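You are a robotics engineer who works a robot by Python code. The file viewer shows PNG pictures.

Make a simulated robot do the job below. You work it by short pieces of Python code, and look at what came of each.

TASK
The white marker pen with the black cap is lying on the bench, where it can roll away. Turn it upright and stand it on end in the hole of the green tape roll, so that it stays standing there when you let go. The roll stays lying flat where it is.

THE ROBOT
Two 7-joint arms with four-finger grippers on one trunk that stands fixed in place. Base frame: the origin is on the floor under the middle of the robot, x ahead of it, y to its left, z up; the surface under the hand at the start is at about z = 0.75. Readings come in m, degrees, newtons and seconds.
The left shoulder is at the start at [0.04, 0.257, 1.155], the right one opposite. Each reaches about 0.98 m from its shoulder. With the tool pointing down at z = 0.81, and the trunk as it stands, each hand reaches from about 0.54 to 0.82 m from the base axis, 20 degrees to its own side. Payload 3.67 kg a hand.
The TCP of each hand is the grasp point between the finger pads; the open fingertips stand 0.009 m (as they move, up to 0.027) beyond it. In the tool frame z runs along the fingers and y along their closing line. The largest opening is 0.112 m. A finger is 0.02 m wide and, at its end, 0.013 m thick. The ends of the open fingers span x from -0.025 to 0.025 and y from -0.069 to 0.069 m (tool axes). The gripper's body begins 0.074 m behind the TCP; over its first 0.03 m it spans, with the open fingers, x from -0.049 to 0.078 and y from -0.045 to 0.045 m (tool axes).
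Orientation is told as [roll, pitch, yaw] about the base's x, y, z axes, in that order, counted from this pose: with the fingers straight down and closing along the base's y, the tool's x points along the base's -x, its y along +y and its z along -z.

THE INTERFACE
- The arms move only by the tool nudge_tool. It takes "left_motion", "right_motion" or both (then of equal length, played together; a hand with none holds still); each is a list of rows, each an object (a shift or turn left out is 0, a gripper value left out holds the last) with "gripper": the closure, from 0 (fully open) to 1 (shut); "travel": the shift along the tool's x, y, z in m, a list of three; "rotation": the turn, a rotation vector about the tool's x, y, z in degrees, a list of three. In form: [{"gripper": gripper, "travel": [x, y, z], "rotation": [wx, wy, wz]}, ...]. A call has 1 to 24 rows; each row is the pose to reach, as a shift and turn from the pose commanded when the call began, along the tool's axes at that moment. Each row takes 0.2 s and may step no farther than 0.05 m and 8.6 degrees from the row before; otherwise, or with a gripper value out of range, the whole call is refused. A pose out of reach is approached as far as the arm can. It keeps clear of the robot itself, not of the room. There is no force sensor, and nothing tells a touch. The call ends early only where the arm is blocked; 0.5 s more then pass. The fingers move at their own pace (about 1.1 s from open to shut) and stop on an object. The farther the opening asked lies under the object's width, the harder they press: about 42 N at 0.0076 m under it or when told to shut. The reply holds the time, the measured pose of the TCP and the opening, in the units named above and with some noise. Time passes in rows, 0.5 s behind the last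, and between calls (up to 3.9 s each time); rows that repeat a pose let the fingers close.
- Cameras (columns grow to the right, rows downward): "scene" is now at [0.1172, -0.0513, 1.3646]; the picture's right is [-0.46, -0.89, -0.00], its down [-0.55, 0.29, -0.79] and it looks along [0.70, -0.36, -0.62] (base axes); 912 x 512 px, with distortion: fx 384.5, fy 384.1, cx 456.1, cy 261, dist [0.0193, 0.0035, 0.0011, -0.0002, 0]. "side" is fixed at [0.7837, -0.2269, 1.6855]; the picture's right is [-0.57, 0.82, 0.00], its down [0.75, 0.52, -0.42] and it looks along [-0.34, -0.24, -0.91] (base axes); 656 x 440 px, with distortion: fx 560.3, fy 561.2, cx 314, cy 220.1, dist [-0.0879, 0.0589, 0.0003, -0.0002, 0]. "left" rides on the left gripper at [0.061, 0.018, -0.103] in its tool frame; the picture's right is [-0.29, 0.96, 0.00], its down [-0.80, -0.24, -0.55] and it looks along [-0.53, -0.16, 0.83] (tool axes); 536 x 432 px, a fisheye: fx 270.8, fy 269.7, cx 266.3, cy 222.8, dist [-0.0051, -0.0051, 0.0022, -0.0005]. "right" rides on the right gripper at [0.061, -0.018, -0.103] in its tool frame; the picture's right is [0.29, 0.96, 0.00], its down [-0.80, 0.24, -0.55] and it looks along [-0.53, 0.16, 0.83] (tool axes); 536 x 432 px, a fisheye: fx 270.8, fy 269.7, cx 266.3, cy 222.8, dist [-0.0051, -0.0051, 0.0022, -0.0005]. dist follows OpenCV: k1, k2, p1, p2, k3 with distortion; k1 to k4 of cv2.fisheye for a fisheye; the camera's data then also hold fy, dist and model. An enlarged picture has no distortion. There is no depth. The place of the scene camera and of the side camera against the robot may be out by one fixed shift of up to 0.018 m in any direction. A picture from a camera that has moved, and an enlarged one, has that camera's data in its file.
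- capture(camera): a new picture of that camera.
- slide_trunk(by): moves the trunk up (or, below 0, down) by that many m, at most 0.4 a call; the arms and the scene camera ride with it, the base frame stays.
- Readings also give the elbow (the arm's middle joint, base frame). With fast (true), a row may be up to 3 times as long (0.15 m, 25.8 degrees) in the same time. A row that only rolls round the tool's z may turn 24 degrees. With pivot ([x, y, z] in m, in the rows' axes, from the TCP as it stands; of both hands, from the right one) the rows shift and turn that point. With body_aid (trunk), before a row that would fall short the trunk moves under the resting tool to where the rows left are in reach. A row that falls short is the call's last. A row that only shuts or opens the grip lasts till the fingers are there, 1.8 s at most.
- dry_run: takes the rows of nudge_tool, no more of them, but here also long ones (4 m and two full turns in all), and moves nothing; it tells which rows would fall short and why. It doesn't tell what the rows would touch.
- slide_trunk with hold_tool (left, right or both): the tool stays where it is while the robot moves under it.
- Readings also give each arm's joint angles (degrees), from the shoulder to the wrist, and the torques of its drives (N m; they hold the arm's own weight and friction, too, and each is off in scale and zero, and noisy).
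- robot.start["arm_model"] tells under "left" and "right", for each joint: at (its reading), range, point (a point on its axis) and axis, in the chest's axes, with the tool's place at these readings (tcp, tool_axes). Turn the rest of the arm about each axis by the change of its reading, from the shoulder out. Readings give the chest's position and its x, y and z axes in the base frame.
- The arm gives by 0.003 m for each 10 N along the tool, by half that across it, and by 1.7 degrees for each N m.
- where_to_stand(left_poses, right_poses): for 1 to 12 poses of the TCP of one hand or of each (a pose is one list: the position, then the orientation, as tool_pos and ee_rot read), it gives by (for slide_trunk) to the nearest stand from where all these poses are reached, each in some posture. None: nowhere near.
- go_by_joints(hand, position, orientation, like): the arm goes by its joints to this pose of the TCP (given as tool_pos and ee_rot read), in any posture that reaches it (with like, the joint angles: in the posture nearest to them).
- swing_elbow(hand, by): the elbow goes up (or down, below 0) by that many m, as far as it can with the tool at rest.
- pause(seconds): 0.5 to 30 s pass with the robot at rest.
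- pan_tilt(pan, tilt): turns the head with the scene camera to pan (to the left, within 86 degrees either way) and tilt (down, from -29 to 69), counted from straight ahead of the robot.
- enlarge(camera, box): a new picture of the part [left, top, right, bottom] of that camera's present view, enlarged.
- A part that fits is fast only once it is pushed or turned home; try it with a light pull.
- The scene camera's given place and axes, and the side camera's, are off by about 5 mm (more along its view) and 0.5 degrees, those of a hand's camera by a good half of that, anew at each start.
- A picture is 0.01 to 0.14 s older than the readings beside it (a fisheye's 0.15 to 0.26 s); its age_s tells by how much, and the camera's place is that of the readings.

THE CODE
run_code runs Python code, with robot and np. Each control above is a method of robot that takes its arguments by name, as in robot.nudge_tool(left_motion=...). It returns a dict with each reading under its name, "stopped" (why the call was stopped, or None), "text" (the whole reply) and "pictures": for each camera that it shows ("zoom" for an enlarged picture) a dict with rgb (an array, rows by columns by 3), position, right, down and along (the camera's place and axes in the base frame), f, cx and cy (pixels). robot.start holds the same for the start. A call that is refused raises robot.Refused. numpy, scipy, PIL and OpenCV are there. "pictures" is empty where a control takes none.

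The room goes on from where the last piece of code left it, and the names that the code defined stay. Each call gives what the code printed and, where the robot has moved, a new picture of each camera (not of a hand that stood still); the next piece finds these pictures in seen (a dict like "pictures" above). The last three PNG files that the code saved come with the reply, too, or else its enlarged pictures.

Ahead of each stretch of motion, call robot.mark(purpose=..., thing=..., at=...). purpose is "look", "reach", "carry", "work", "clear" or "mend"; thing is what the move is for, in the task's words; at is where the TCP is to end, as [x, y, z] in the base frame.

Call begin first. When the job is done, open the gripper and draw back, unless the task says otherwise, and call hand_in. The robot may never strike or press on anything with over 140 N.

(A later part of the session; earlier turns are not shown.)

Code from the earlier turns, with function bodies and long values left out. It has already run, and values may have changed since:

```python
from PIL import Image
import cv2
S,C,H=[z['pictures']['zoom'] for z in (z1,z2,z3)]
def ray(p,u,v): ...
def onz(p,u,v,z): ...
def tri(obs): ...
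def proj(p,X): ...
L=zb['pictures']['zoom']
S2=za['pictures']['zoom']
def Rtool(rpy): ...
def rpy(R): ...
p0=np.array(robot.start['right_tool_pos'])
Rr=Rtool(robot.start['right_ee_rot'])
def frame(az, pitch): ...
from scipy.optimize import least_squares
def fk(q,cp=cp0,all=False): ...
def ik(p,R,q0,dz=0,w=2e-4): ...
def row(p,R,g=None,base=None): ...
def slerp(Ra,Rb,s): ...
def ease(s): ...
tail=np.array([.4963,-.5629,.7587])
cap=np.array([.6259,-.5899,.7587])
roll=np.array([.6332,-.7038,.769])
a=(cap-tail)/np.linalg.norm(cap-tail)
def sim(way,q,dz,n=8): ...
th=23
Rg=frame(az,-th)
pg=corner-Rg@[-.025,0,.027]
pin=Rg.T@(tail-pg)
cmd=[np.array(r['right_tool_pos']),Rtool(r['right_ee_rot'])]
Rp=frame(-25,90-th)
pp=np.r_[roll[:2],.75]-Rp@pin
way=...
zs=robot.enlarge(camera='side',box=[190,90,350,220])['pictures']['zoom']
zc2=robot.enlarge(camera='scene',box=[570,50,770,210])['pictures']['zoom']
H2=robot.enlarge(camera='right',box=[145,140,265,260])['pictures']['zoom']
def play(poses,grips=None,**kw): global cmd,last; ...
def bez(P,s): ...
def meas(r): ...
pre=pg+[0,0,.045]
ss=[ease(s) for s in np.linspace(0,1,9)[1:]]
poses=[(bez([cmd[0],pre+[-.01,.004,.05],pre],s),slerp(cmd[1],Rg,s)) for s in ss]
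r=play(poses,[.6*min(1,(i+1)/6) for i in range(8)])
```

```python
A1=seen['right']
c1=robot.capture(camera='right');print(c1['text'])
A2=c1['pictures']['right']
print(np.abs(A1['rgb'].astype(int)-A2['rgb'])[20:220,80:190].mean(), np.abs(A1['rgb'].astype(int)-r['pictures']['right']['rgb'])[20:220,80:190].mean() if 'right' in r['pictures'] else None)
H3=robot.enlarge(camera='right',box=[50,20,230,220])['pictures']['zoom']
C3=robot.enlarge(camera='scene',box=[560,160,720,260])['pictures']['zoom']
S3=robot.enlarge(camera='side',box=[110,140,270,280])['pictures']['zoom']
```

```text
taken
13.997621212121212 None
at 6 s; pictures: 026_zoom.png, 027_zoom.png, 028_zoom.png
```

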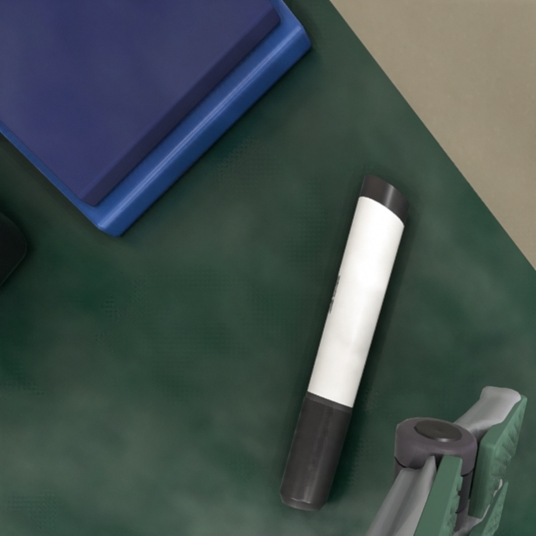

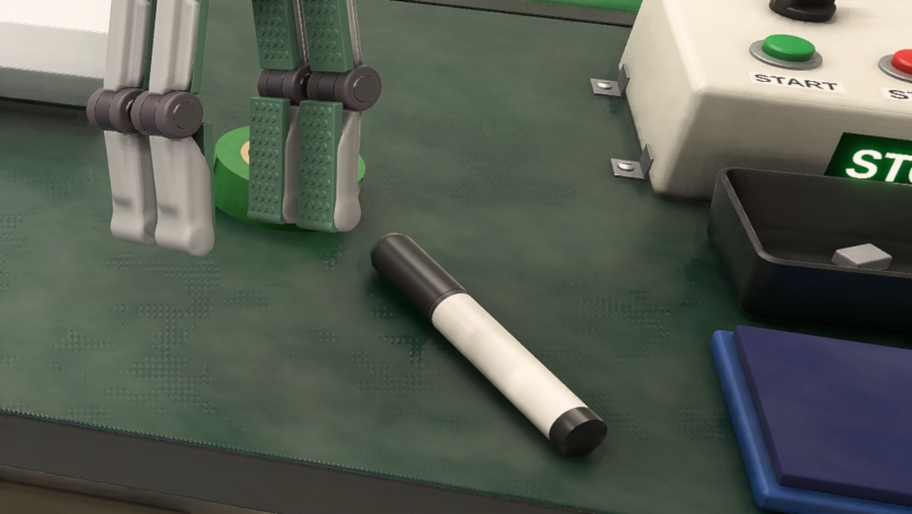

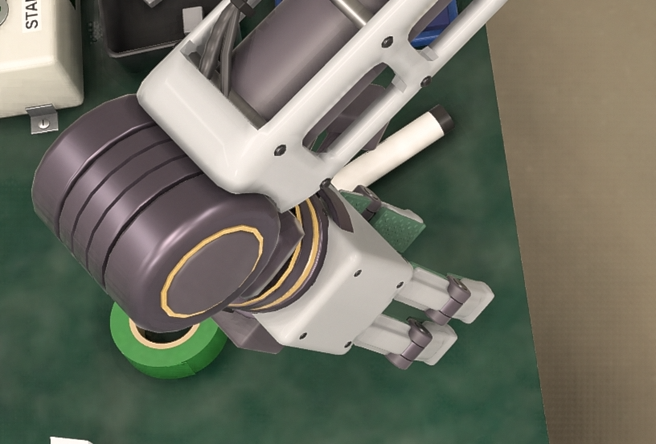

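```python
from scipy import ndimage as ndi
def whiteblob(p,seed,thr=130):
    g=p['rgb'].astype(float).min(2)
    lab,n=ndi.label(g>thr);m=ndi.binary_fill_holes(lab==lab[seed[1],seed[0]]);return m
for A in (A1,A2,robot.capture(camera='right')['pictures']['right']):
    m=whiteblob(A,(132,120),110);print(ndi.center_of_mass(m),m.sum(),A['age_s'],A['position'])
def edges(p,u0,u1,hw,dbg=None):
    # two silhouette lines of the white barrel between pixel points u0,u1
    g=p['rgb'].astype(float)[:,:,0]
    u0=np.array(u0,float);u1=np.array(u1,float);d=(u1-u0)/np.linalg.norm(u1-u0);n=np.array([-d[1],d[0]])
    out=[]
    for sg in (1,-1):
        E=[]
        for s in np.linspace(0,1,40):
            c=u0+(u1-u0)*s;t=np.arange(0,hw,.2);P=c+sg*t[:,None]*n
            v=ndi.map_coordinates(ndi.gaussian_filter(g,.6),[P[:,1],P[:,0]],order=1)
            gr=ndi.gaussian_filter1d(v,3,order=1);gr[:int(len(t)*.42)]=0
            E.append(P[np.argmin(gr)])
        E=np.array(E);D=np.array([ray(p,*e)[1] for e in E])
        keep=np.ones(len(D),bool)
        for it in range(3):
            N=np.linalg.svd(D[keep])[2][2];e=np.abs(D@N);keep=e<=max(np.percentile(e,70),.4/p['f'])
        if N@ray(p,*((u0+u1)/2))[1]<0:N=-N
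        out.append(N)
    return np.array(p['position']),out   # planes with normals toward the axis
def fitcyl(Es,p_init,a_init,fixz=None,fixr=None):
    def mk(x):
        aa=np.array([np.cos(x[2])*np.cos(x[3]),np.sin(x[2])*np.cos(x[3]),np.sin(x[3])])
        nn=np.array([-a_init[1],a_init[0],0]);return p_init+nn*x[0]+np.array([0,0,x[1]]),aa
    def f(x):
        c,aa=mk(x);res=[]
        for o,Ns in Es:
            for N in Ns:
                for s in (-.035,.035):res.append(N@(c+aa*s-o)-x[4])
        if fixz is not None:res+= [10*(c[2]-fixz),x[3]]
        if fixr is not None:res+= [10*(x[4]-fixr)]
        return np.array(res)*1000
    s=least_squares(f,[0,0,np.arctan2(a_init[1],a_init[0]),0,.009],x_scale=[.001,.001,.01,.01,.001])
    c,aa=mk(s.x);return c,aa,s.x[4],np.degrees(s.x[2:4]),s.fun.round(1)
eH=edges(H,(458,203),(402,322),26);eH2=edges(H2,(343,138),(240,350),50);eL=edges(L,(237,145),(310,236),27);eS=edges(S2,(483,100),(290,262),42)
mid=tail+a*.048
print('old H,H2,L',fitcyl([eH,eH2,eL],mid,a))
print('old H,H2',fitcyl([eH,eH2],mid,a))
print('old H2 only',fitcyl([eH2],mid,a,fixz=.759))
print('old S only',fitcyl([eS],mid,a,fixz=.759))
eC=edges(C,(385,298),(463,402),30);print('old C only',fitcyl([eC],mid,a,fixz=.759))
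print('new',onz(H3,386,187,.759),onz(H3,302,500,.759),onz(C3,581,435,.759),onz(S3,444,115,.759))
```

```text
(np.float64(91.49954873646209), np.float64(142.3980144404332)) 2216 0.237 [ 0.5422 -0.5907  0.9507]
(np.float64(90.4616796695732), np.float64(136.35842129417165)) 2179 0.238 [ 0.5418 -0.5908  0.9509]
(np.float64(90.41655108645399), np.float64(136.38141470180304)) 2163 0.238 [ 0.5418 -0.5908  0.9509]
old H,H2,L (array([ 0.5433, -0.5729,  0.7582]), array([ 0.9777, -0.2101,  0.0049]), np.float64(0.00848866801894019), array([-12.1296,   0.2802]), array([-0.2, -0.3,  0.2,  0.3,  0.3,  0.3, -0.2, -0.3, -0.1, -0.1, -0.1,
       -0.1]))
old H,H2 (array([ 0.5433, -0.5727,  0.7449]), array([ 0.9777, -0.2101,  0.0024]), np.float64(0.008868906887083554), array([-12.1272,   0.1384]), array([-0.3, -0.3,  0. ,  0.1,  0.3,  0.4, -0. , -0.1]))
old H2 only (array([ 0.5432, -0.5731,  0.759 ]), array([ 0.9774, -0.2112,  0.    ]), np.float64(0.00851265141184731), array([-12.1941,   0.    ]), array([-0.,  0., -0.,  0.,  0.,  0.]))
old S only (array([ 0.5442, -0.5685,  0.759 ]), array([ 0.9786, -0.2057,  0.    ]), np.float64(0.008513159242583975), array([-11.8678,   0.    ]), array([-0.,  0., -0.,  0.,  0.,  0.]))
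old C only (array([ 0.5421, -0.5783,  0.759 ]), array([ 0.9785, -0.2061,  0.    ]), np.float64(0.008589070030704513), array([-11.8967,   0.    ]), array([-0.,  0., -0.,  0.,  0.,  0.]))
new [ 0.4375 -0.6563  0.759 ] [ 0.5669 -0.696   0.759 ] [ 0.4577 -0.6712  0.759 ] [ 0.4524 -0.6571  0.759 ]
at 6 s; pictures: none, as the robot has not moved
```

```python
def chk():
    c=robot.capture(camera='right');A=c['pictures']['right'];m=whiteblob(A,(130,110),110);print(c.get('clock'),ndi.center_of_mass(m),m.sum(),A['position']);return A
chk();r=robot.pause(seconds=1.0);print(r['clock'],r['right_tool_pos'],r['right_ee_rot']);A3=chk()
H3=robot.enlarge(camera='right',box=[75,20,205,220])['pictures']['zoom']
C3=robot.enlarge(camera='scene',box=[600,180,700,265])['pictures']['zoom']
L3=robot.enlarge(camera='left',box=[0,220,70,330])['pictures']['zoom']
```

```text
None (np.float64(90.5463963963964), np.float64(136.3463963963964)) 2220 [ 0.5418 -0.5908  0.9509]
7.1 [0.5612, -0.5773, 0.8309] [-0.1, 23.0, -11.6]
None (np.float64(90.6456400742115), np.float64(136.60343228200372)) 2156 [ 0.5418 -0.5908  0.9507]
at 7 s; pictures: scene, side, 033_zoom.png, 034_zoom.png, 035_zoom.png
```

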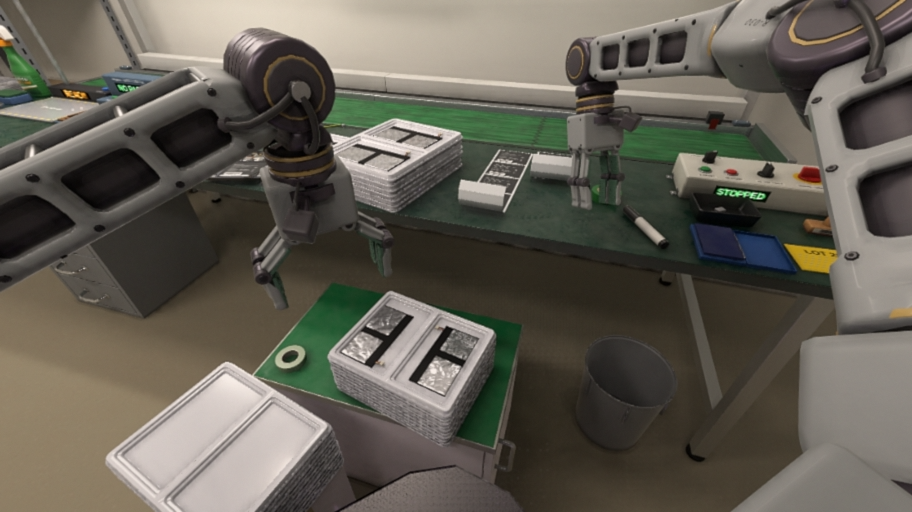

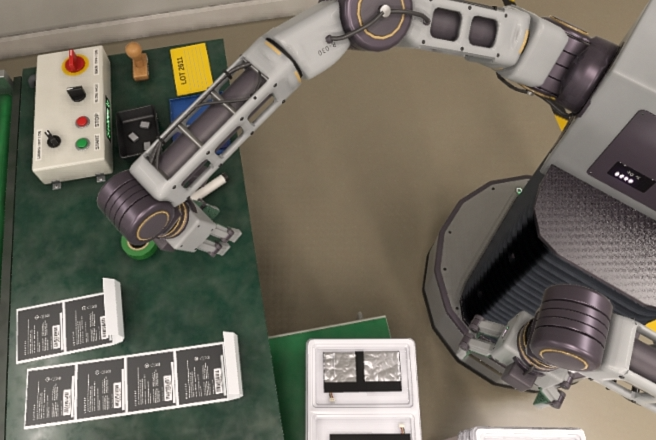

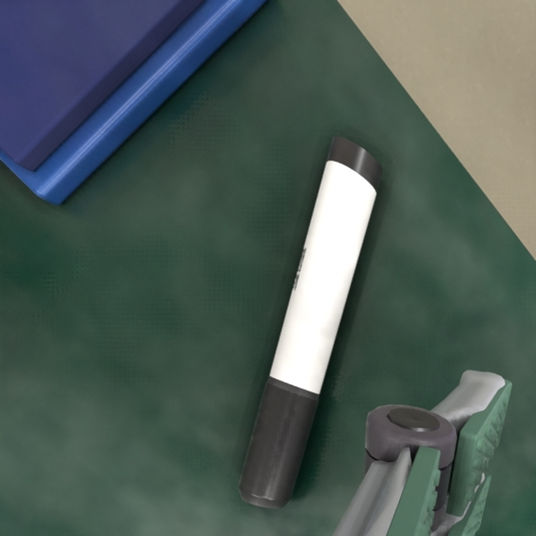

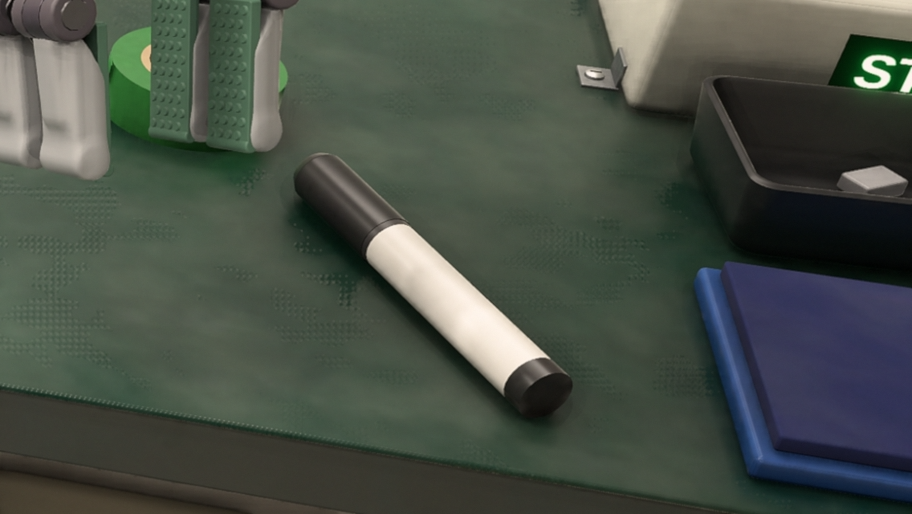

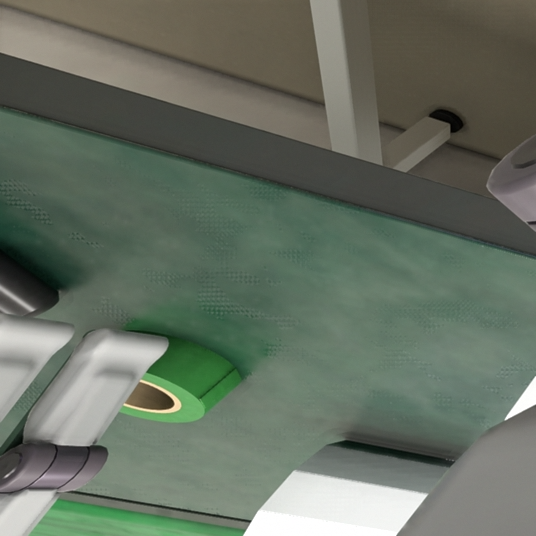

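```python
eH3=edges(H3,(351,190),(298,372),40);eC3=edges(C3,(398,250),(515,365),40)
t1=onz(H3,357,148,.759);c1_=onz(H3,264,497,.759);a1=(c1_-t1)/np.linalg.norm(c1_-t1);print(t1,c1_,np.linalg.norm(c1_-t1))
mid1=t1+a1*.048
print('H3 z fixed',fitcyl([eH3],mid1,a1,fixz=.7587))
print('H3 r fixed',fitcyl([eH3],mid1,a1,fixr=.0085))
print('C3',fitcyl([eC3],mid1,a1,fixz=.7587))
print('H3+C3',fitcyl([eH3,eC3],mid1,a1))
def along_axis(p,u,v,c,aa):
    o,d=ray(p,u,v);s=np.linalg.lstsq(np.c_[aa,-d],o-c,rcond=None)[0];return s[0]
c,aa,rr,ang,_=fitcyl([eH3],mid1,a1,fixz=.7587)
print('H3 ends',[[round(along_axis(H3,*uv,c,aa),4) for uv in pr] for pr in (((333,138),(382,168)),((327,161),(377,192)),((269,376),(319,395)),((243,498),(286,505)))])
c0,aa0,*_=fitcyl([eH2],mid,a,fixz=.7587)
print('H2 ends',[[round(along_axis(H2,*uv,c0,aa0),4) for uv in pr] for pr in (((329,76),(394,106)),((315,107),(379,138)),((205,350),(264,372)),((157,480),(205,490)))])
print('S2 ends',[[round(along_axis(S2,*uv,*fitcyl([eS],mid,a,fixz=.7587)[:2]),4) for uv in pr] for pr in (((497,53),(534,97)),((475,70),(513,114)),((261,246),(301,291)),((125,365),(160,405)))])
print(c,aa,ang)
```

```text
[ 0.437  -0.6558  0.759 ] [ 0.5672 -0.6955  0.759 ] 0.13605301386230056
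H3 z fixed (array([ 0.4831, -0.6694,  0.7587]), array([ 0.9541, -0.2995,  0.    ]), np.float64(0.008536574310821499), array([-17.4301,   0.    ]), array([-0.,  0., -0.,  0.,  0.,  0.]))
H3 r fixed (array([ 0.4832, -0.669 ,  0.7595]), array([ 0.9557, -0.294 ,  0.012 ]), np.float64(0.0085), array([-17.0982,   0.69  ]), array([ 0., -0., -0.,  0.,  0.]))
C3 (array([ 0.4804, -0.6783,  0.7587]), array([ 0.9553, -0.2955,  0.    ]), np.float64(0.00863621343376236), array([-17.1904,   0.    ]), array([-0.,  0., -0.,  0.,  0.,  0.]))
H3+C3 (array([ 0.485 , -0.663 ,  0.7725]), array([ 0.9532, -0.3022, -0.0059]), np.float64(0.008141589015700853), array([-17.5876,  -0.3366]), array([-0.3, -0.2, -0.2, -0.2,  0.2,  0.2,  0.2,  0.2]))
H3 ends [[np.float64(-0.046), np.float64(-0.047)], [np.float64(-0.0382), np.float64(-0.0387)], [np.float64(0.0408), np.float64(0.0411)], [np.float64(0.0905), np.float64(0.0893)]]
H2 ends [[np.float64(-0.0469), np.float64(-0.0478)], [np.float64(-0.0382), np.float64(-0.0387)], [np.float64(0.0411), np.float64(0.0399)], [np.float64(0.0925), np.float64(0.0889)]]
S2 ends [[np.float64(-0.0387), np.float64(-0.0387)], [np.float64(-0.0306), np.float64(-0.0308)], [np.float64(0.048), np.float64(0.0477)], [np.float64(0.0975), np.float64(0.0973)]]
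[ 0.4831 -0.6694  0.7587] [ 0.9541 -0.2995  0.    ] [-17.4301   0.    ]
at 7 s; pictures: none, as the robot has not moved
```

```python
a=aa.copy();tail=c-0.0465*a;az=ang[0]
Rg=frame(az,-th);corner=tail+a*0.081;corner[2]=0.752
pg=corner-Rg@[-.025,0,.027];pin=Rg.T@(tail-pg);pp=np.r_[roll[:2],.75]-Rp@pin
print(pg,pin,pp)
pre=pg+[0,0,.028]
way=[(pre,Rg),(pg,Rg),(pg+[0,0,.05],Rg),((pg+pp)/2+[0,0,.08],slerp(Rg,Rp,.5)),(pp+[0,0,.045],Rp),(pp,Rp),(pp-Rp[:,2]*.1,Rp)]
d=robot.dry_run(right_motion=[row(*w) for w in way])['text'];print(d)
if 'every row' in d:
    ss=[ease(s) for s in np.linspace(0,1,7)[1:]]
    poses=[(bez([cmd[0],pre+[.005,.008,.02],pre],s),slerp(cmd[1],Rg,s)) for s in ss]
    robot.mark(purpose='reach',thing='white marker pen',at=[float(v) for v in pg])
    r=play(poses)
```

```text
[ 0.5041 -0.676   0.7866] [0.0522 0.     0.0525] [ 0.6079 -0.692   0.8185]
every row is in reach
clock: 8.9
left_tool_pos: [0.5018, -0.0794, 0.8701]
left_ee_rot: [0.1, 0.1, 0.1]
left_grip_width: 0.112
left_joint angles: [89.5, 10.8, -73.0, 89.8, -90.7, 106.8, -101.2]
left_joint torques: [22.61, -0.7, 10.19, -2.92, -0.05, 0.26, -0.13]
left_elbow: [0.3919, 0.2917, 0.9798]
right_tool_pos: [0.5049, -0.6799, 0.8149]
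right_ee_rot: [-0.1, 23.0, -17.1]
right_grip_width: 0.0448
right_joint angles: [-48.5, 128.3, 12.4, 52.3, 134.1, -98.7, -5.5]
right_joint torques: [18.73, 15.36, 6.51, -9.13, -0.61, -0.76, -0.26]
right_elbow: [0.2294, -0.5279, 1.1005]
right joints allow a turn about the tool's z of: [190.0, -170.0]
trunk travel left (down, up): [-0.095, 0.419]
chest position: [0.0047, -0.0019, 0.9728]
chest axes: [[1.0, -0.0001, -0.0048], [0.0001, 1.0, 0.0026], [0.0048, -0.0026, 1.0]]
head pan, tilt: [-27.7, 38.0]
aim [ 0.5041 -0.676   0.8146] [  0.      23.     -17.4301]
at 9 s; pictures: scene, right, side
```

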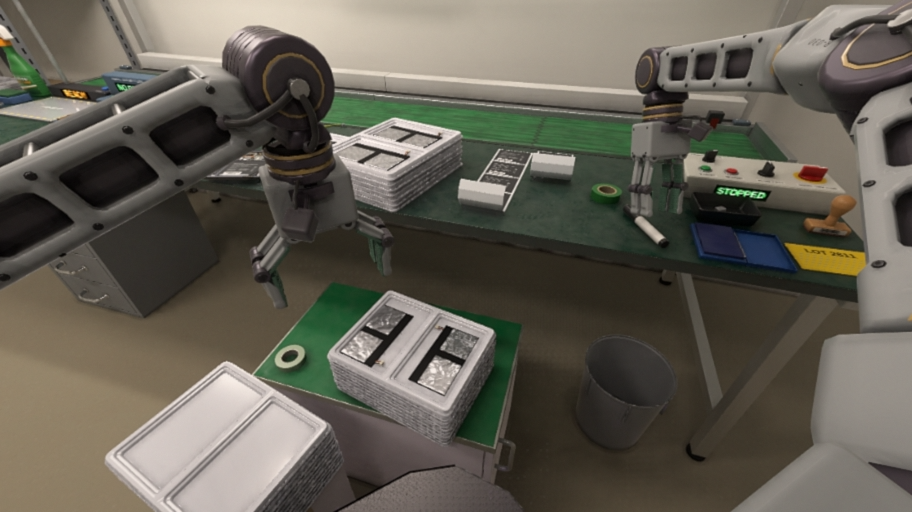

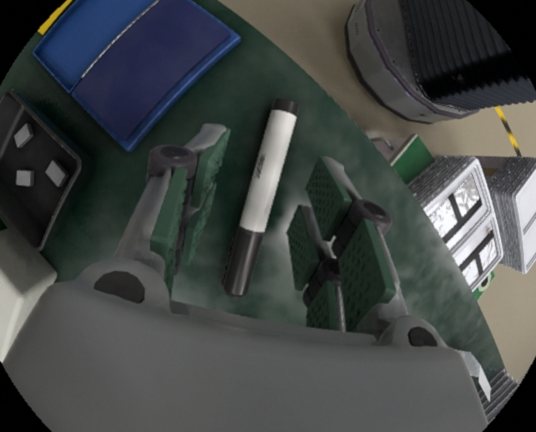

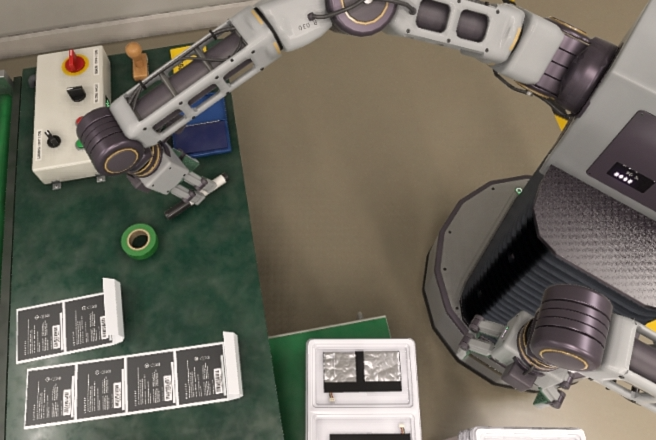

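```python
H4=robot.enlarge(camera='right',box=[170,90,370,300])['pictures']['zoom']
C4=robot.enlarge(camera='scene',box=[585,165,705,255])['pictures']['zoom']
def toolfromcam(p):
    # tool pose that goes with a right-hand picture, from the start picture's mount
    P=robot.start['pictures']['right'];Rc0=np.c_[P['right'],P['down'],P['along']];Rc=np.c_[p['right'],p['down'],p['along']]
    Rm=Rr.T@Rc0;tm=Rr.T@(P['position']-p0);R=Rc@Rm.T;return p['position']-R@tm,R
pt,Rt=toolfromcam(H4);print(pt,rpy(Rt),H4['position'])
from PIL import ImageDraw
def overlay(p,Xs,name,scale=2):
    im=Image.fromarray(p['rgb']).resize((p['rgb'].shape[1]*scale,p['rgb'].shape[0]*scale),Image.LANCZOS);d=ImageDraw.Draw(im)
    for X in Xs:
        u,v=(proj(p,X)+.5)*scale;d.ellipse([u-2.5,v-2.5,u+2.5,v+2.5],fill=(255,0,0))
    im.save(name)
Xs=[pt+Rt@[x,y,.027] for x in(-.025,-.005,.005,.025) for y in(-.0224,.0224)]+[tail+a*s for s in (0,.008,.087,.136)]
overlay(H4,Xs,'o1.png');overlay(C4,Xs,'o2.png',1)
```

```text
[ 0.5049 -0.6784  0.8174] [ -0.0501  22.9962 -17.2509] [ 0.4833 -0.6907  0.9341]
at 9 s; pictures: o1.png, o2.png
```

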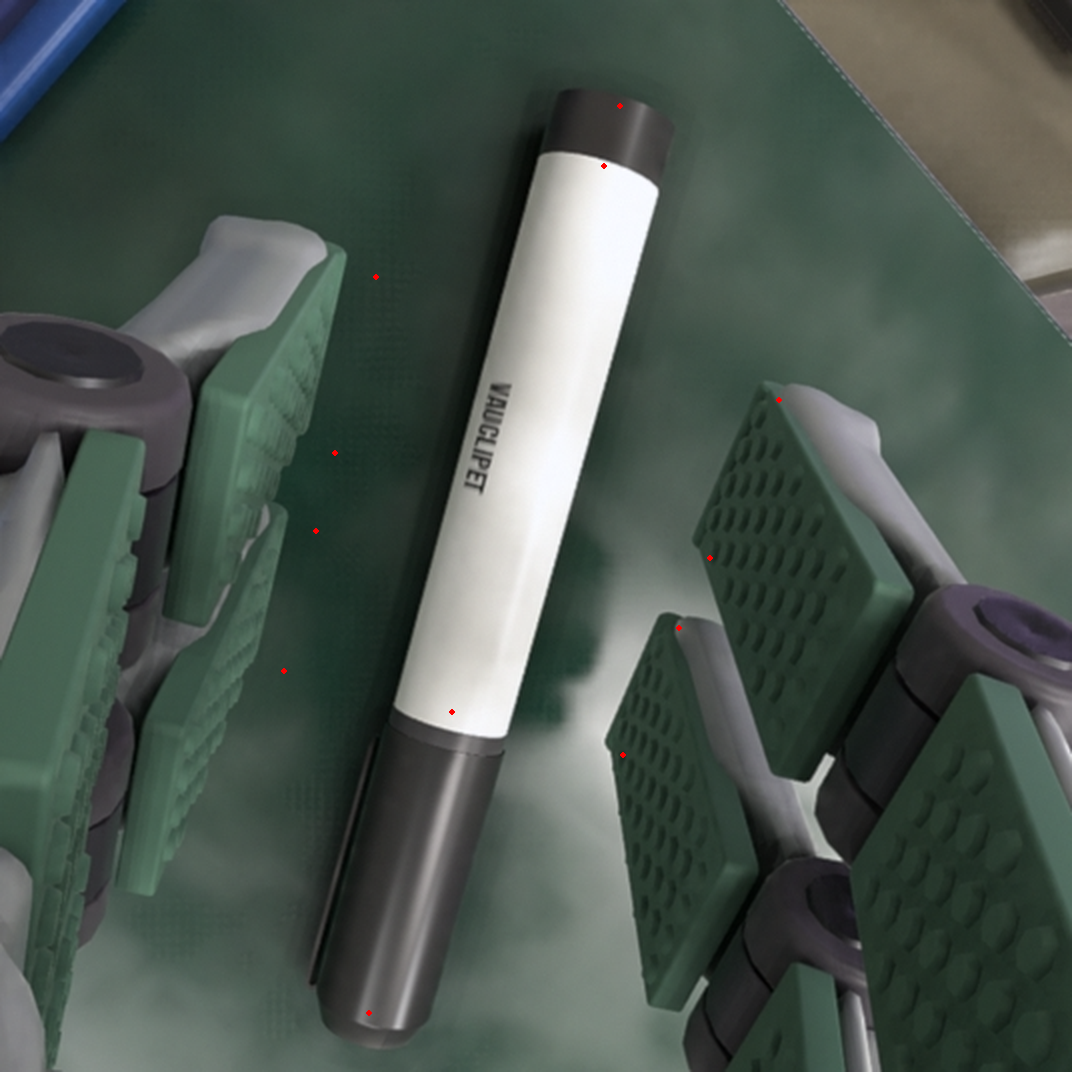

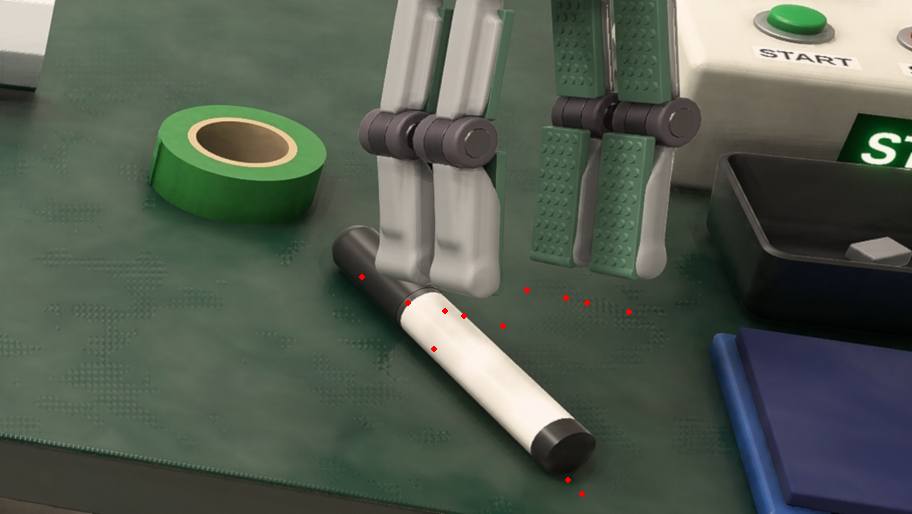

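```python
eH4=edges(H4,(296,100),(232,345),48)
cc,aa4,r4,ang4,res=fitcyl([eH3,eH4],tail+a*.048,a);print('H3+H4',cc,aa4,r4,ang4,res)
print('H4 r',fitcyl([eH4],tail+a*.048,a,fixr=.00853)[:4])
print('H4 z',fitcyl([eH4],tail+a*.048,a,fixz=.7587)[:4])
c4,a4=fitcyl([eH4],tail+a*.048,a,fixz=.7587)[:2]
print([[round(along_axis(H4,uv[0]/2,uv[1]/2,c4,a4),4) for uv in pr] for pr in (((559,95),(675,128)),((539,157),(658,192)),((393,705),(509,736)))])
obs=[((.025,-1),(345,252)),((-.005,-1),(286,512)),((.025,1),(763,382)),((.005,1),(694,540)),((-.005,1),(660,613)),((-.025,1),(606,742))]
def f(x):
    return np.concatenate([proj(H4,pt+Rt@(np.array([xx,sg*x[3],.027])+x[:3]))-(np.array(uv)/2-.25) for (xx,sg),uv in obs])
s=least_squares(f,[0,0,0,.0224],x_scale=.001);print(s.x,s.fun.round(1))
for i in range(4):
    print(toolfromcam(robot.capture(camera='right')['pictures']['right'])[0])
print('pen in tool',Rt.T@(c4-pt),Rt.T@a4)
```

```text
H3+H4 [ 0.4845 -0.6699  0.7585] [ 0.9551 -0.2962  0.0073] 0.008569031325311859 [-17.2287   0.4199] [-0. -0. -0. -0.  0.  0.  0.  0.]
H4 r (array([ 0.4844, -0.6701,  0.7597]), array([ 0.9552, -0.296 ,  0.0053]), np.float64(0.00853), array([-17.216 ,   0.3049]))
H4 z (array([ 0.4845, -0.67  ,  0.7587]), array([ 0.9554, -0.2954,  0.    ]), np.float64(0.008579074095668665), array([-17.181,   0.   ]))
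[[np.float64(-0.0469), np.float64(-0.047)], [np.float64(-0.0385), np.float64(-0.0385)], [np.float64(0.0404), np.float64(0.0403)]]
[ 0.0016 -0.0032 -0.0005  0.0228] [-0.6  0.1  0.6  0.1 -0.8 -1.  -0.6  0.6  1.1  0.1  0.6  0.1]
[ 0.5049 -0.6784  0.8174]
[ 0.5049 -0.6784  0.8174]
[ 0.5049 -0.6784  0.8174]
[ 0.5049 -0.6784  0.8174]
pen in tool [-0.0027  0.0021  0.0626] [-0.9205  0.0008 -0.3906]
at 9 s; pictures: none, as the robot has not moved
```

```python
MT=np.array([.061,-.018,-.103])
ptn=H4['position']-Rt@MT;print('tool now',ptn,'cmd',cmd[0])
off=s.x[:3]+Rt.T@(pt-ptn);print('tips seen minus nominal',off)
C5=robot.enlarge(camera='scene',box=[615,180,700,252])['pictures']['zoom']
overlay(C5,[],'o2.png',2)
```

```text
tool now [ 0.5038 -0.6783  0.8154] cmd [ 0.5041 -0.676   0.8146]
tips seen minus nominal [ 0.0014 -0.0029 -0.0027]
at 9 s; pictures: o2.png
```

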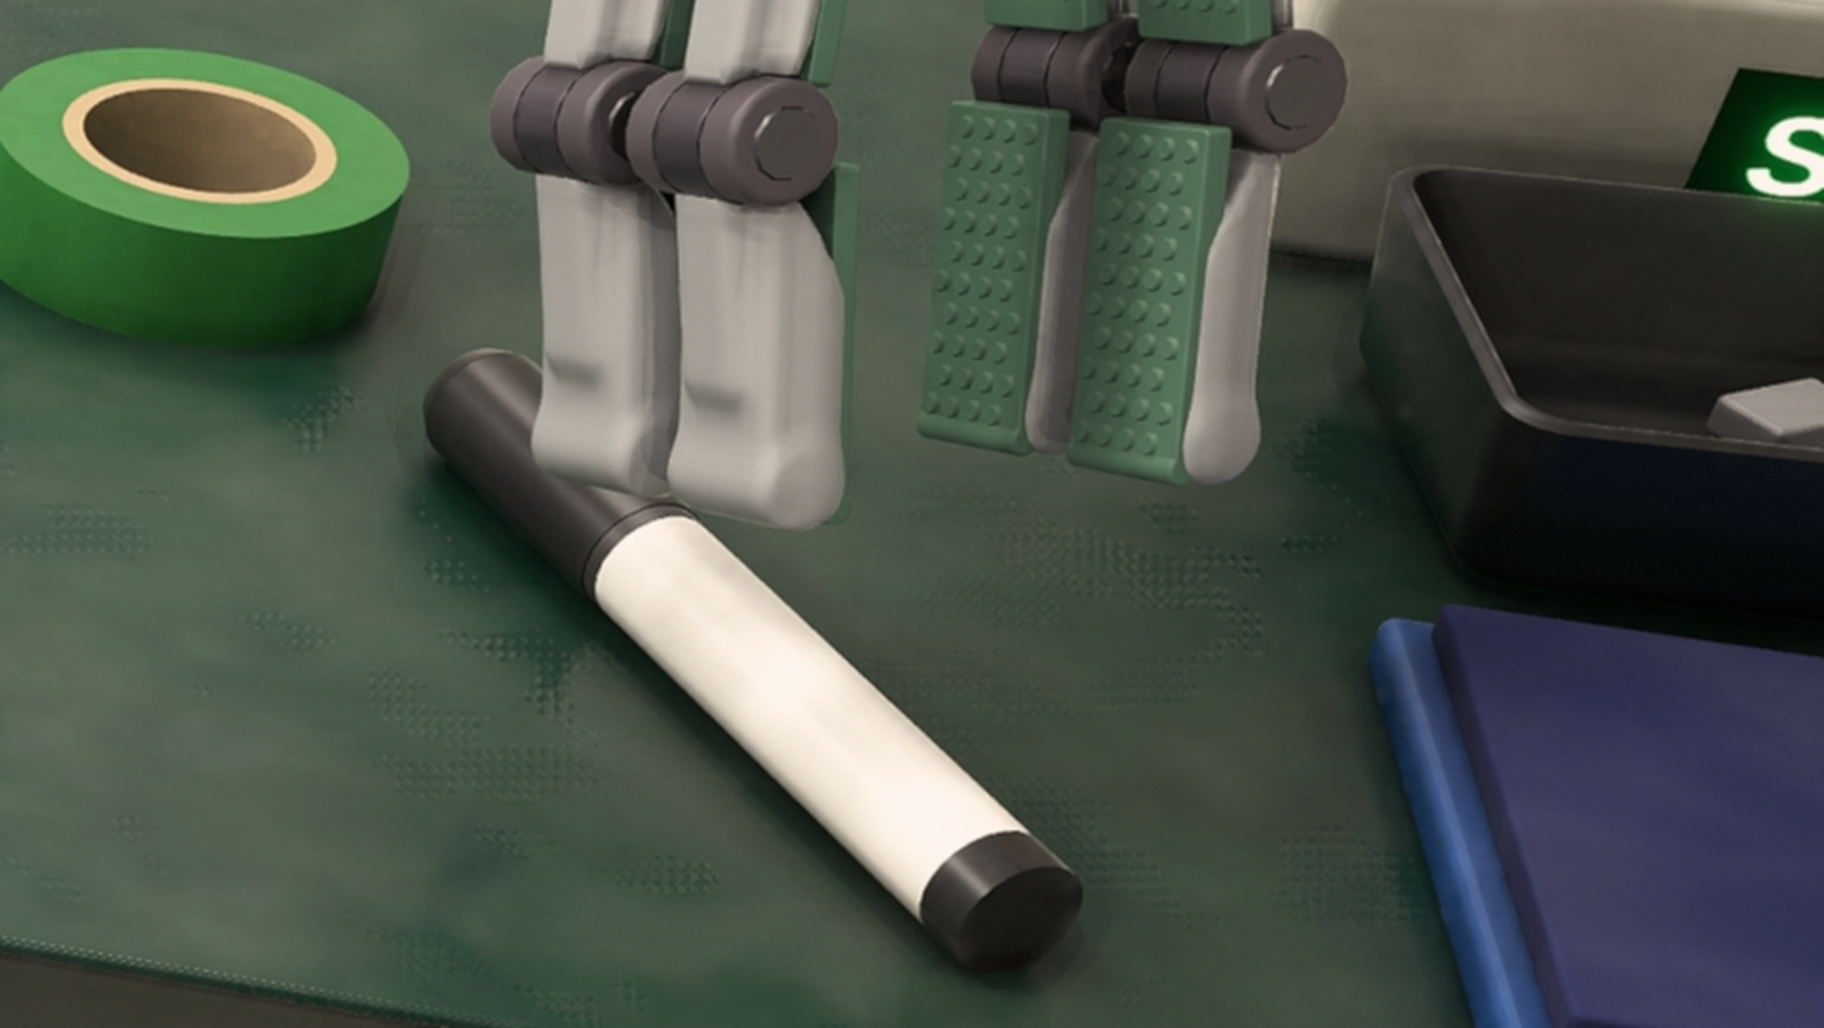

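```python
obsC=[((-.025,-1),(919,432)),((-.005,-1),(1014,455)),((.005,-1),(1069,460)),((.025,-1),(1172,484)),((.025,1),(851,518))]
penH=[(617,111.5),(598.5,174.5),(451,720.5)];penC=[(1023,917),(975,877),(647,558)]
def ff(x):
    dH,dC,tz,hw,T,azz,Ls=x[:3],x[3:6],x[6],x[7],x[8:11],x[11],x[12:14]
    aa=np.array([np.cos(azz),np.sin(azz),0]);res=[]
    for (xx,sg),uv in obs: res+=list((proj(H4,ptn+Rt@[xx,sg*hw,tz]+dH)-(np.array(uv)/2-.25))/1.5)
    for (xx,sg),uv in obsC: res+=list((proj(C5,ptn+Rt@[xx,sg*hw,tz]+dC)-(np.array(uv)/2-.25))/1.5)
    for sL,uh,uc in zip((0,Ls[0],Ls[1]),penH,penC):
        res+=list((proj(H4,T+aa*sL+dH)-(np.array(uh)/2-.25))/1.5);res+=list((proj(C5,T+aa*sL+dC)-(np.array(uc)/2-.25))/1.5)
    res+=list(dH/.003)+list(dC/.012)+[(tz-.0263)/.001]
    return np.array(res)
sol=least_squares(ff,np.r_[np.zeros(6),.0265,.0228,tail,np.radians(az),.008,.087],x_scale=.001)
print(sol.x,np.degrees(sol.x[11]));print(sol.fun.round(1))
cov=np.linalg.inv(sol.jac.T@sol.jac);print(np.sqrt(np.diag(cov)))
```

```text
[-0.0015 -0.0026  0.0015  0.0056 -0.0018  0.0103  0.0261  0.023   0.4416
 -0.6535  0.7596 -0.2975  0.0089  0.0869] -17.043425038634265
[-0.9 -0.1  0.1 -0.5 -0.8 -0.7 -0.5  0.1  0.7 -0.4  0.5 -0.5 -1.   0.2
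  0.2 -1.1 -1.   0.6  0.3 -0.5 -0.9 -0.4  0.5 -0.1 -0.4 -0.   0.5  1.4
  1.9  0.2  0.5  1.3  0.9  1.1 -0.5 -0.9  0.5  0.5 -0.1  0.9 -0.2]
[0.0004 0.0002 0.0012 0.0033 0.0055 0.0033 0.0009 0.0002 0.0006 0.0003
 0.001  0.0049 0.0004 0.0008]
at 9 s; pictures: none, as the robot has not moved
```

```python
dH=Rt.T@sol.x[:3];dC=sol.x[3:6].copy();print(dH)
tail=sol.x[8:11].copy();az=-17.25;a=np.array([np.cos(np.radians(az)),np.sin(np.radians(az)),0])
Rg=frame(az,-th);corner=tail+a*0.081;corner[2]=0.7528
pg=corner-Rg@[-.025,0,.0265]+0.4*(cmd[0]-ptn);print(pg)
ss=[ease(s) for s in np.linspace(0,1,5)[1:]]
poses=[(bez([cmd[0],pg+[0,0,.012],pg],s),slerp(cmd[1],Rg,s)) for s in ss]+[(pg,Rg)]
robot.mark(purpose='reach',thing='white marker pen',at=[float(v) for v in pg])
r=play(poses,[.6]*4+[.9])
```

```text
[ 0.0012 -0.003  -0.0011]
[ 0.507  -0.6728  0.7866]
clock: 11.5
left_tool_pos: [0.5018, -0.0794, 0.8701]
left_ee_rot: [0.1, 0.1, 0.1]
left_grip_width: 0.112
left_joint angles: [89.5, 10.8, -73.0, 89.8, -90.7, 106.8, -101.2]
left_joint torques: [22.4, -0.13, 12.83, -2.57, -0.04, 0.06, -0.01]
left_elbow: [0.3919, 0.2917, 0.9798]
right_tool_pos: [0.5057, -0.6732, 0.787]
right_ee_rot: [-0.2, 22.9, -17.2]
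right_grip_width: 0.0167
right_joint angles: [-50.7, 127.7, 13.2, 53.6, 134.1, -95.9, -4.6]
right_joint torques: [18.37, 14.53, 6.6, -8.8, -0.38, -0.77, -0.27]
right_elbow: [0.2325, -0.5323, 1.0889]
right joints allow a turn about the tool's z of: [180.0, -170.0]
trunk travel left (down, up): [-0.095, 0.419]
chest position: [0.0047, -0.0019, 0.9728]
chest axes: [[1.0, 0.0, -0.0048], [0.0, 1.0, 0.0026], [0.0048, -0.0026, 1.0]]
head pan, tilt: [-27.7, 38.0]
aim [ 0.507  -0.6728  0.7866] [  0.    23.   -17.25]
at 11 s; pictures: scene, right, side
```

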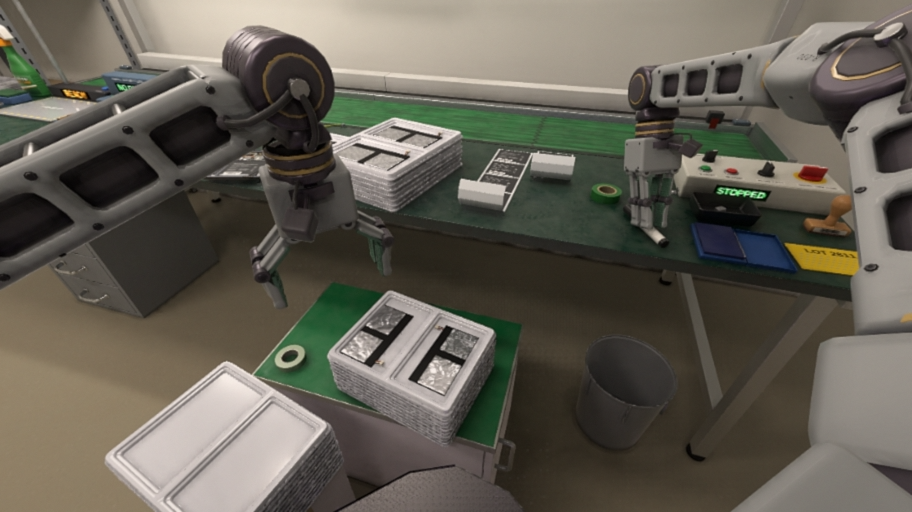

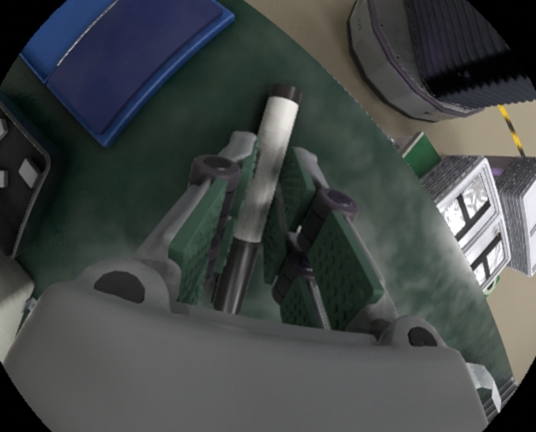

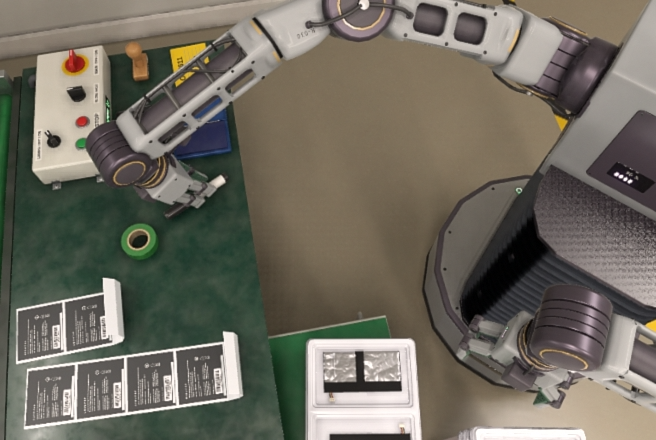

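```python
H5=robot.enlarge(camera='right',box=[190,70,350,280])['pictures']['zoom']
C6=robot.enlarge(camera='scene',box=[615,180,700,252])['pictures']['zoom']
S6=robot.enlarge(camera='side',box=[110,165,240,270])['pictures']['zoom']
Rt5=toolfromcam(H5)[1];print(H5['position']-Rt5@MT,rpy(Rt5))
```

```text
[ 0.506  -0.6732  0.7878] [ -0.0966  22.8787 -17.1687]
at 11 s; pictures: 049_zoom.png, 050_zoom.png, 051_zoom.png
```

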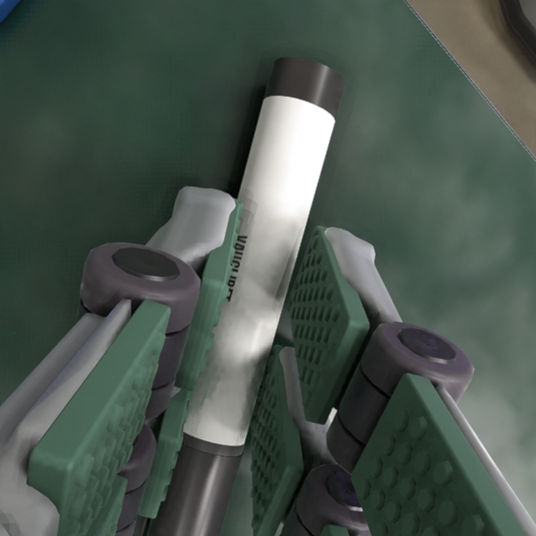

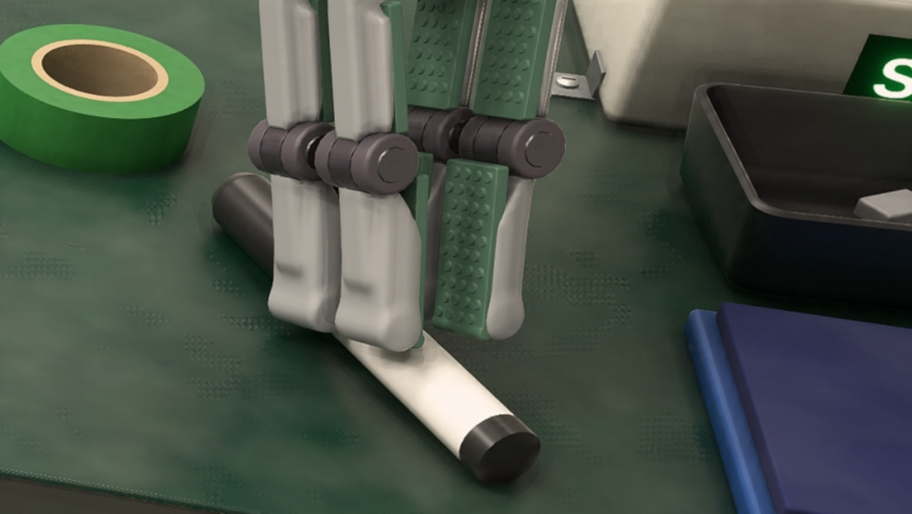

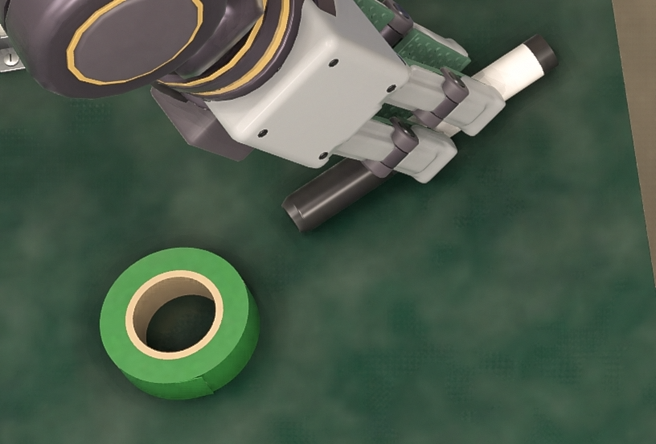

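```python
def ringfit(p,z,d=np.zeros(3),seed=None):
    # outer edge of the cardboard core on the roll's top face
    im=p['rgb'].astype(float);m=(im[...,0]>im[...,1]*1.0)&(im[...,0]>im[...,2]*1.15)&(im[...,0]>120)
    lab,n=ndi.label(m);ids=[i+1 for i in range(n)]
    best=max(ids,key=lambda i:(lab==i).sum()*(np.hypot(*(np.array(ndi.center_of_mass(lab==i))[::-1]-seed))<50))
    pts=cv2.convexHull(np.argwhere(lab==best)[:,::-1].astype(np.int32).copy())[:,0]
    q=dict(p);q['position']=p['position']-d
    W=np.array([onz(q,*u,z)[:2] for u in pts])
    s=least_squares(lambda x:np.linalg.norm(W-x[:2],axis=1)-x[2],np.r_[W.mean(0),.018]);return s.x,np.std(s.fun)
for z in (.769,.771,.773):
    print(z,'scene',ringfit(C6,z,dC,(99,70)),'side',ringfit(S6,z,seed=(174,314)),'right0',ringfit(H,z,Rr@dH,(146,359)))
q=dict(C6);q['position']=C6['position']-dC
for h in (.019,.021,.023):
    cx_=ringfit(C6,.751+h,dC,(99,70))[0]
    cir=lambda r_,z:[np.array([cx_[0]+r_*np.cos(t),cx_[1]+r_*np.sin(t),z]) for t in np.linspace(0,6.283,60)]
    print(h,cx_,max(proj(q,X)[1] for X in cir(.0305,.751)),max(proj(q,X)[1] for X in cir(.0305,.751+h)),max(proj(q,X)[0] for X in cir(.0305,.751+h)))
pt5=H5['position']-Rt5@MT
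e5=edges(H5,(296,118),(280,185),48)
c5,a5,*_=fitcyl([e5],tail+a*.03,a,fixz=.7587)
print('tail from cam',Rt5.T@(c5+a5*along_axis(H5,309,68,c5,a5)-pt5)-dH,Rt5.T@a5,'tail planned',Rt5.T@(tail-pt5))
```

```text
0.769 scene (array([ 0.6348, -0.6996,  0.0201]), np.float64(5.596808981318384e-05)) side (array([ 0.6464, -0.7021,  0.0203]), np.float64(3.429483838433834e-05)) right0 (array([ 0.6341, -0.7   ,  0.0198]), np.float64(0.00021291906057471424))
0.771 scene (array([ 0.6322, -0.6964,  0.02  ]), np.float64(5.569084423067057e-05)) side (array([ 0.6467, -0.7011,  0.0203]), np.float64(3.4219999675361675e-05)) right0 (array([ 0.633 , -0.6993,  0.0197]), np.float64(0.0002119036942530804))
0.773 scene (array([ 0.6296, -0.6932,  0.0199]), np.float64(5.541359864815784e-05)) side (array([ 0.647 , -0.7   ,  0.0202]), np.float64(3.4145160966390423e-05)) right0 (array([ 0.6319, -0.6985,  0.0196]), np.float64(0.00021088832793142456))
0.019 [ 0.6335 -0.698   0.02  ] 173.31124221644632 117.84475720541309 203.1838462943913
0.021 [ 0.6309 -0.6948  0.0199] 179.61239527414926 118.0923429608344 203.7078021272671
0.023 [ 0.6283 -0.6916  0.0198] 185.9586986201017 118.34248518945105 204.23705701734025
tail from cam [0.0507 0.0001 0.0546] [-0.9213 -0.0021 -0.3888] tail planned [ 0.0511 -0.      0.0521]
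at 11 s; pictures: none, as the robot has not moved
```

```python
roll=np.array([.634,-.699,.7695]);pin=np.array([.051,0,.0535]);ain=np.array([-.9213,0,-.3888])
Rp=frame(-22,90-22.9);print(Rp@ain)
ph=np.r_[roll[:2],.786]-Rp@pin;pp=np.r_[roll[:2],.751]-Rp@pin
N=20;poses=[]
for u in np.linspace(0,1,N+1)[1:]:
    s_=ease(u);sr=ease(np.clip((u-.08)/.87,0,1))
    poses.append((bez([cmd[0],cmd[0]+[0,0,.085],ph+[-.025,.004,.035],ph],s_),slerp(cmd[1],Rp,sr)))
for p,R in poses:
    print((p+R@pin).round(3),[round((p+R@x)[2],3) for x in (pin+.136*ain,[.095,-.018,-.115],[.078,0,-.074],[-.025,0,.027],[.025,0,.027])])
d=robot.dry_run(right_motion=[row(*w) for w in poses]+[row(pp,Rp),row(pp+[-.1,.04,.03],Rp)])['text'];print(d)
ok=all((p+R@pin)[2]>.7595 for p,R in poses) and all((p+R@pin)[2]>.783 for p,R in poses if (p+R@pin)[0]>.56)
if 'every row' in d and ok:
    robot.mark(purpose='carry',thing='white marker pen',at=[float(v) for v in pp])
    r=play(poses)
```

```text
[ 0.0003 -0.0001  1.    ]
[ 0.442 -0.653  0.759] [np.float64(0.759), np.float64(0.931), np.float64(0.887), np.float64(0.754), np.float64(0.773)]
[ 0.442 -0.653  0.764] [np.float64(0.764), np.float64(0.936), np.float64(0.892), np.float64(0.759), np.float64(0.778)]
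[ 0.444 -0.653  0.77 ] [np.float64(0.774), np.float64(0.943), np.float64(0.899), np.float64(0.767), np.float64(0.785)]
[ 0.447 -0.654  0.776] [np.float64(0.787), np.float64(0.95), np.float64(0.906), np.float64(0.777), np.float64(0.793)]
[ 0.452 -0.655  0.782] [np.float64(0.803), np.float64(0.956), np.float64(0.912), np.float64(0.789), np.float64(0.801)]
[ 0.46  -0.657  0.787] [np.float64(0.821), np.float64(0.96), np.float64(0.917), np.float64(0.802), np.float64(0.809)]
[ 0.471 -0.659  0.791] [np.float64(0.839), np.float64(0.962), np.float64(0.92), np.float64(0.815), np.float64(0.817)]
[ 0.485 -0.662  0.794] [np.float64(0.857), np.float64(0.959), np.float64(0.919), np.float64(0.827), np.float64(0.823)]
[ 0.501 -0.666  0.797] [np.float64(0.874), np.float64(0.952), np.float64(0.916), np.float64(0.838), np.float64(0.828)]
[ 0.519 -0.67   0.798] [np.float64(0.89), np.float64(0.942), np.float64(0.909), np.float64(0.848), np.float64(0.831)]
[ 0.538 -0.675  0.798] [np.float64(0.903), np.float64(0.927), np.float64(0.899), np.float64(0.857), np.float64(0.833)]
[ 0.557 -0.679  0.798] [np.float64(0.913), np.float64(0.91), np.float64(0.886), np.float64(0.863), np.float64(0.834)]
[ 0.575 -0.684  0.797] [np.float64(0.92), np.float64(0.892), np.float64(0.873), np.float64(0.867), np.float64(0.834)]
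[ 0.591 -0.688  0.795] [np.float64(0.925), np.float64(0.873), np.float64(0.859), np.float64(0.87), np.float64(0.832)]
[ 0.605 -0.691  0.794] [np.float64(0.927), np.float64(0.855), np.float64(0.845), np.float64(0.871), np.float64(0.83)]
[ 0.617 -0.695  0.792] [np.float64(0.927), np.float64(0.838), np.float64(0.832), np.float64(0.871), np.float64(0.828)]
[ 0.625 -0.697  0.79 ] [np.float64(0.926), np.float64(0.825), np.float64(0.822), np.float64(0.87), np.float64(0.825)]
[ 0.631 -0.698  0.788] [np.float64(0.924), np.float64(0.816), np.float64(0.815), np.float64(0.869), np.float64(0.823)]
[ 0.633 -0.699  0.787] [np.float64(0.923), np.float64(0.812), np.float64(0.811), np.float64(0.867), np.float64(0.821)]
[ 0.634 -0.699  0.786] [np.float64(0.922), np.float64(0.811), np.float64(0.811), np.float64(0.866), np.float64(0.82)]
every row is in reach
at 11 s; pictures: scene, side
```

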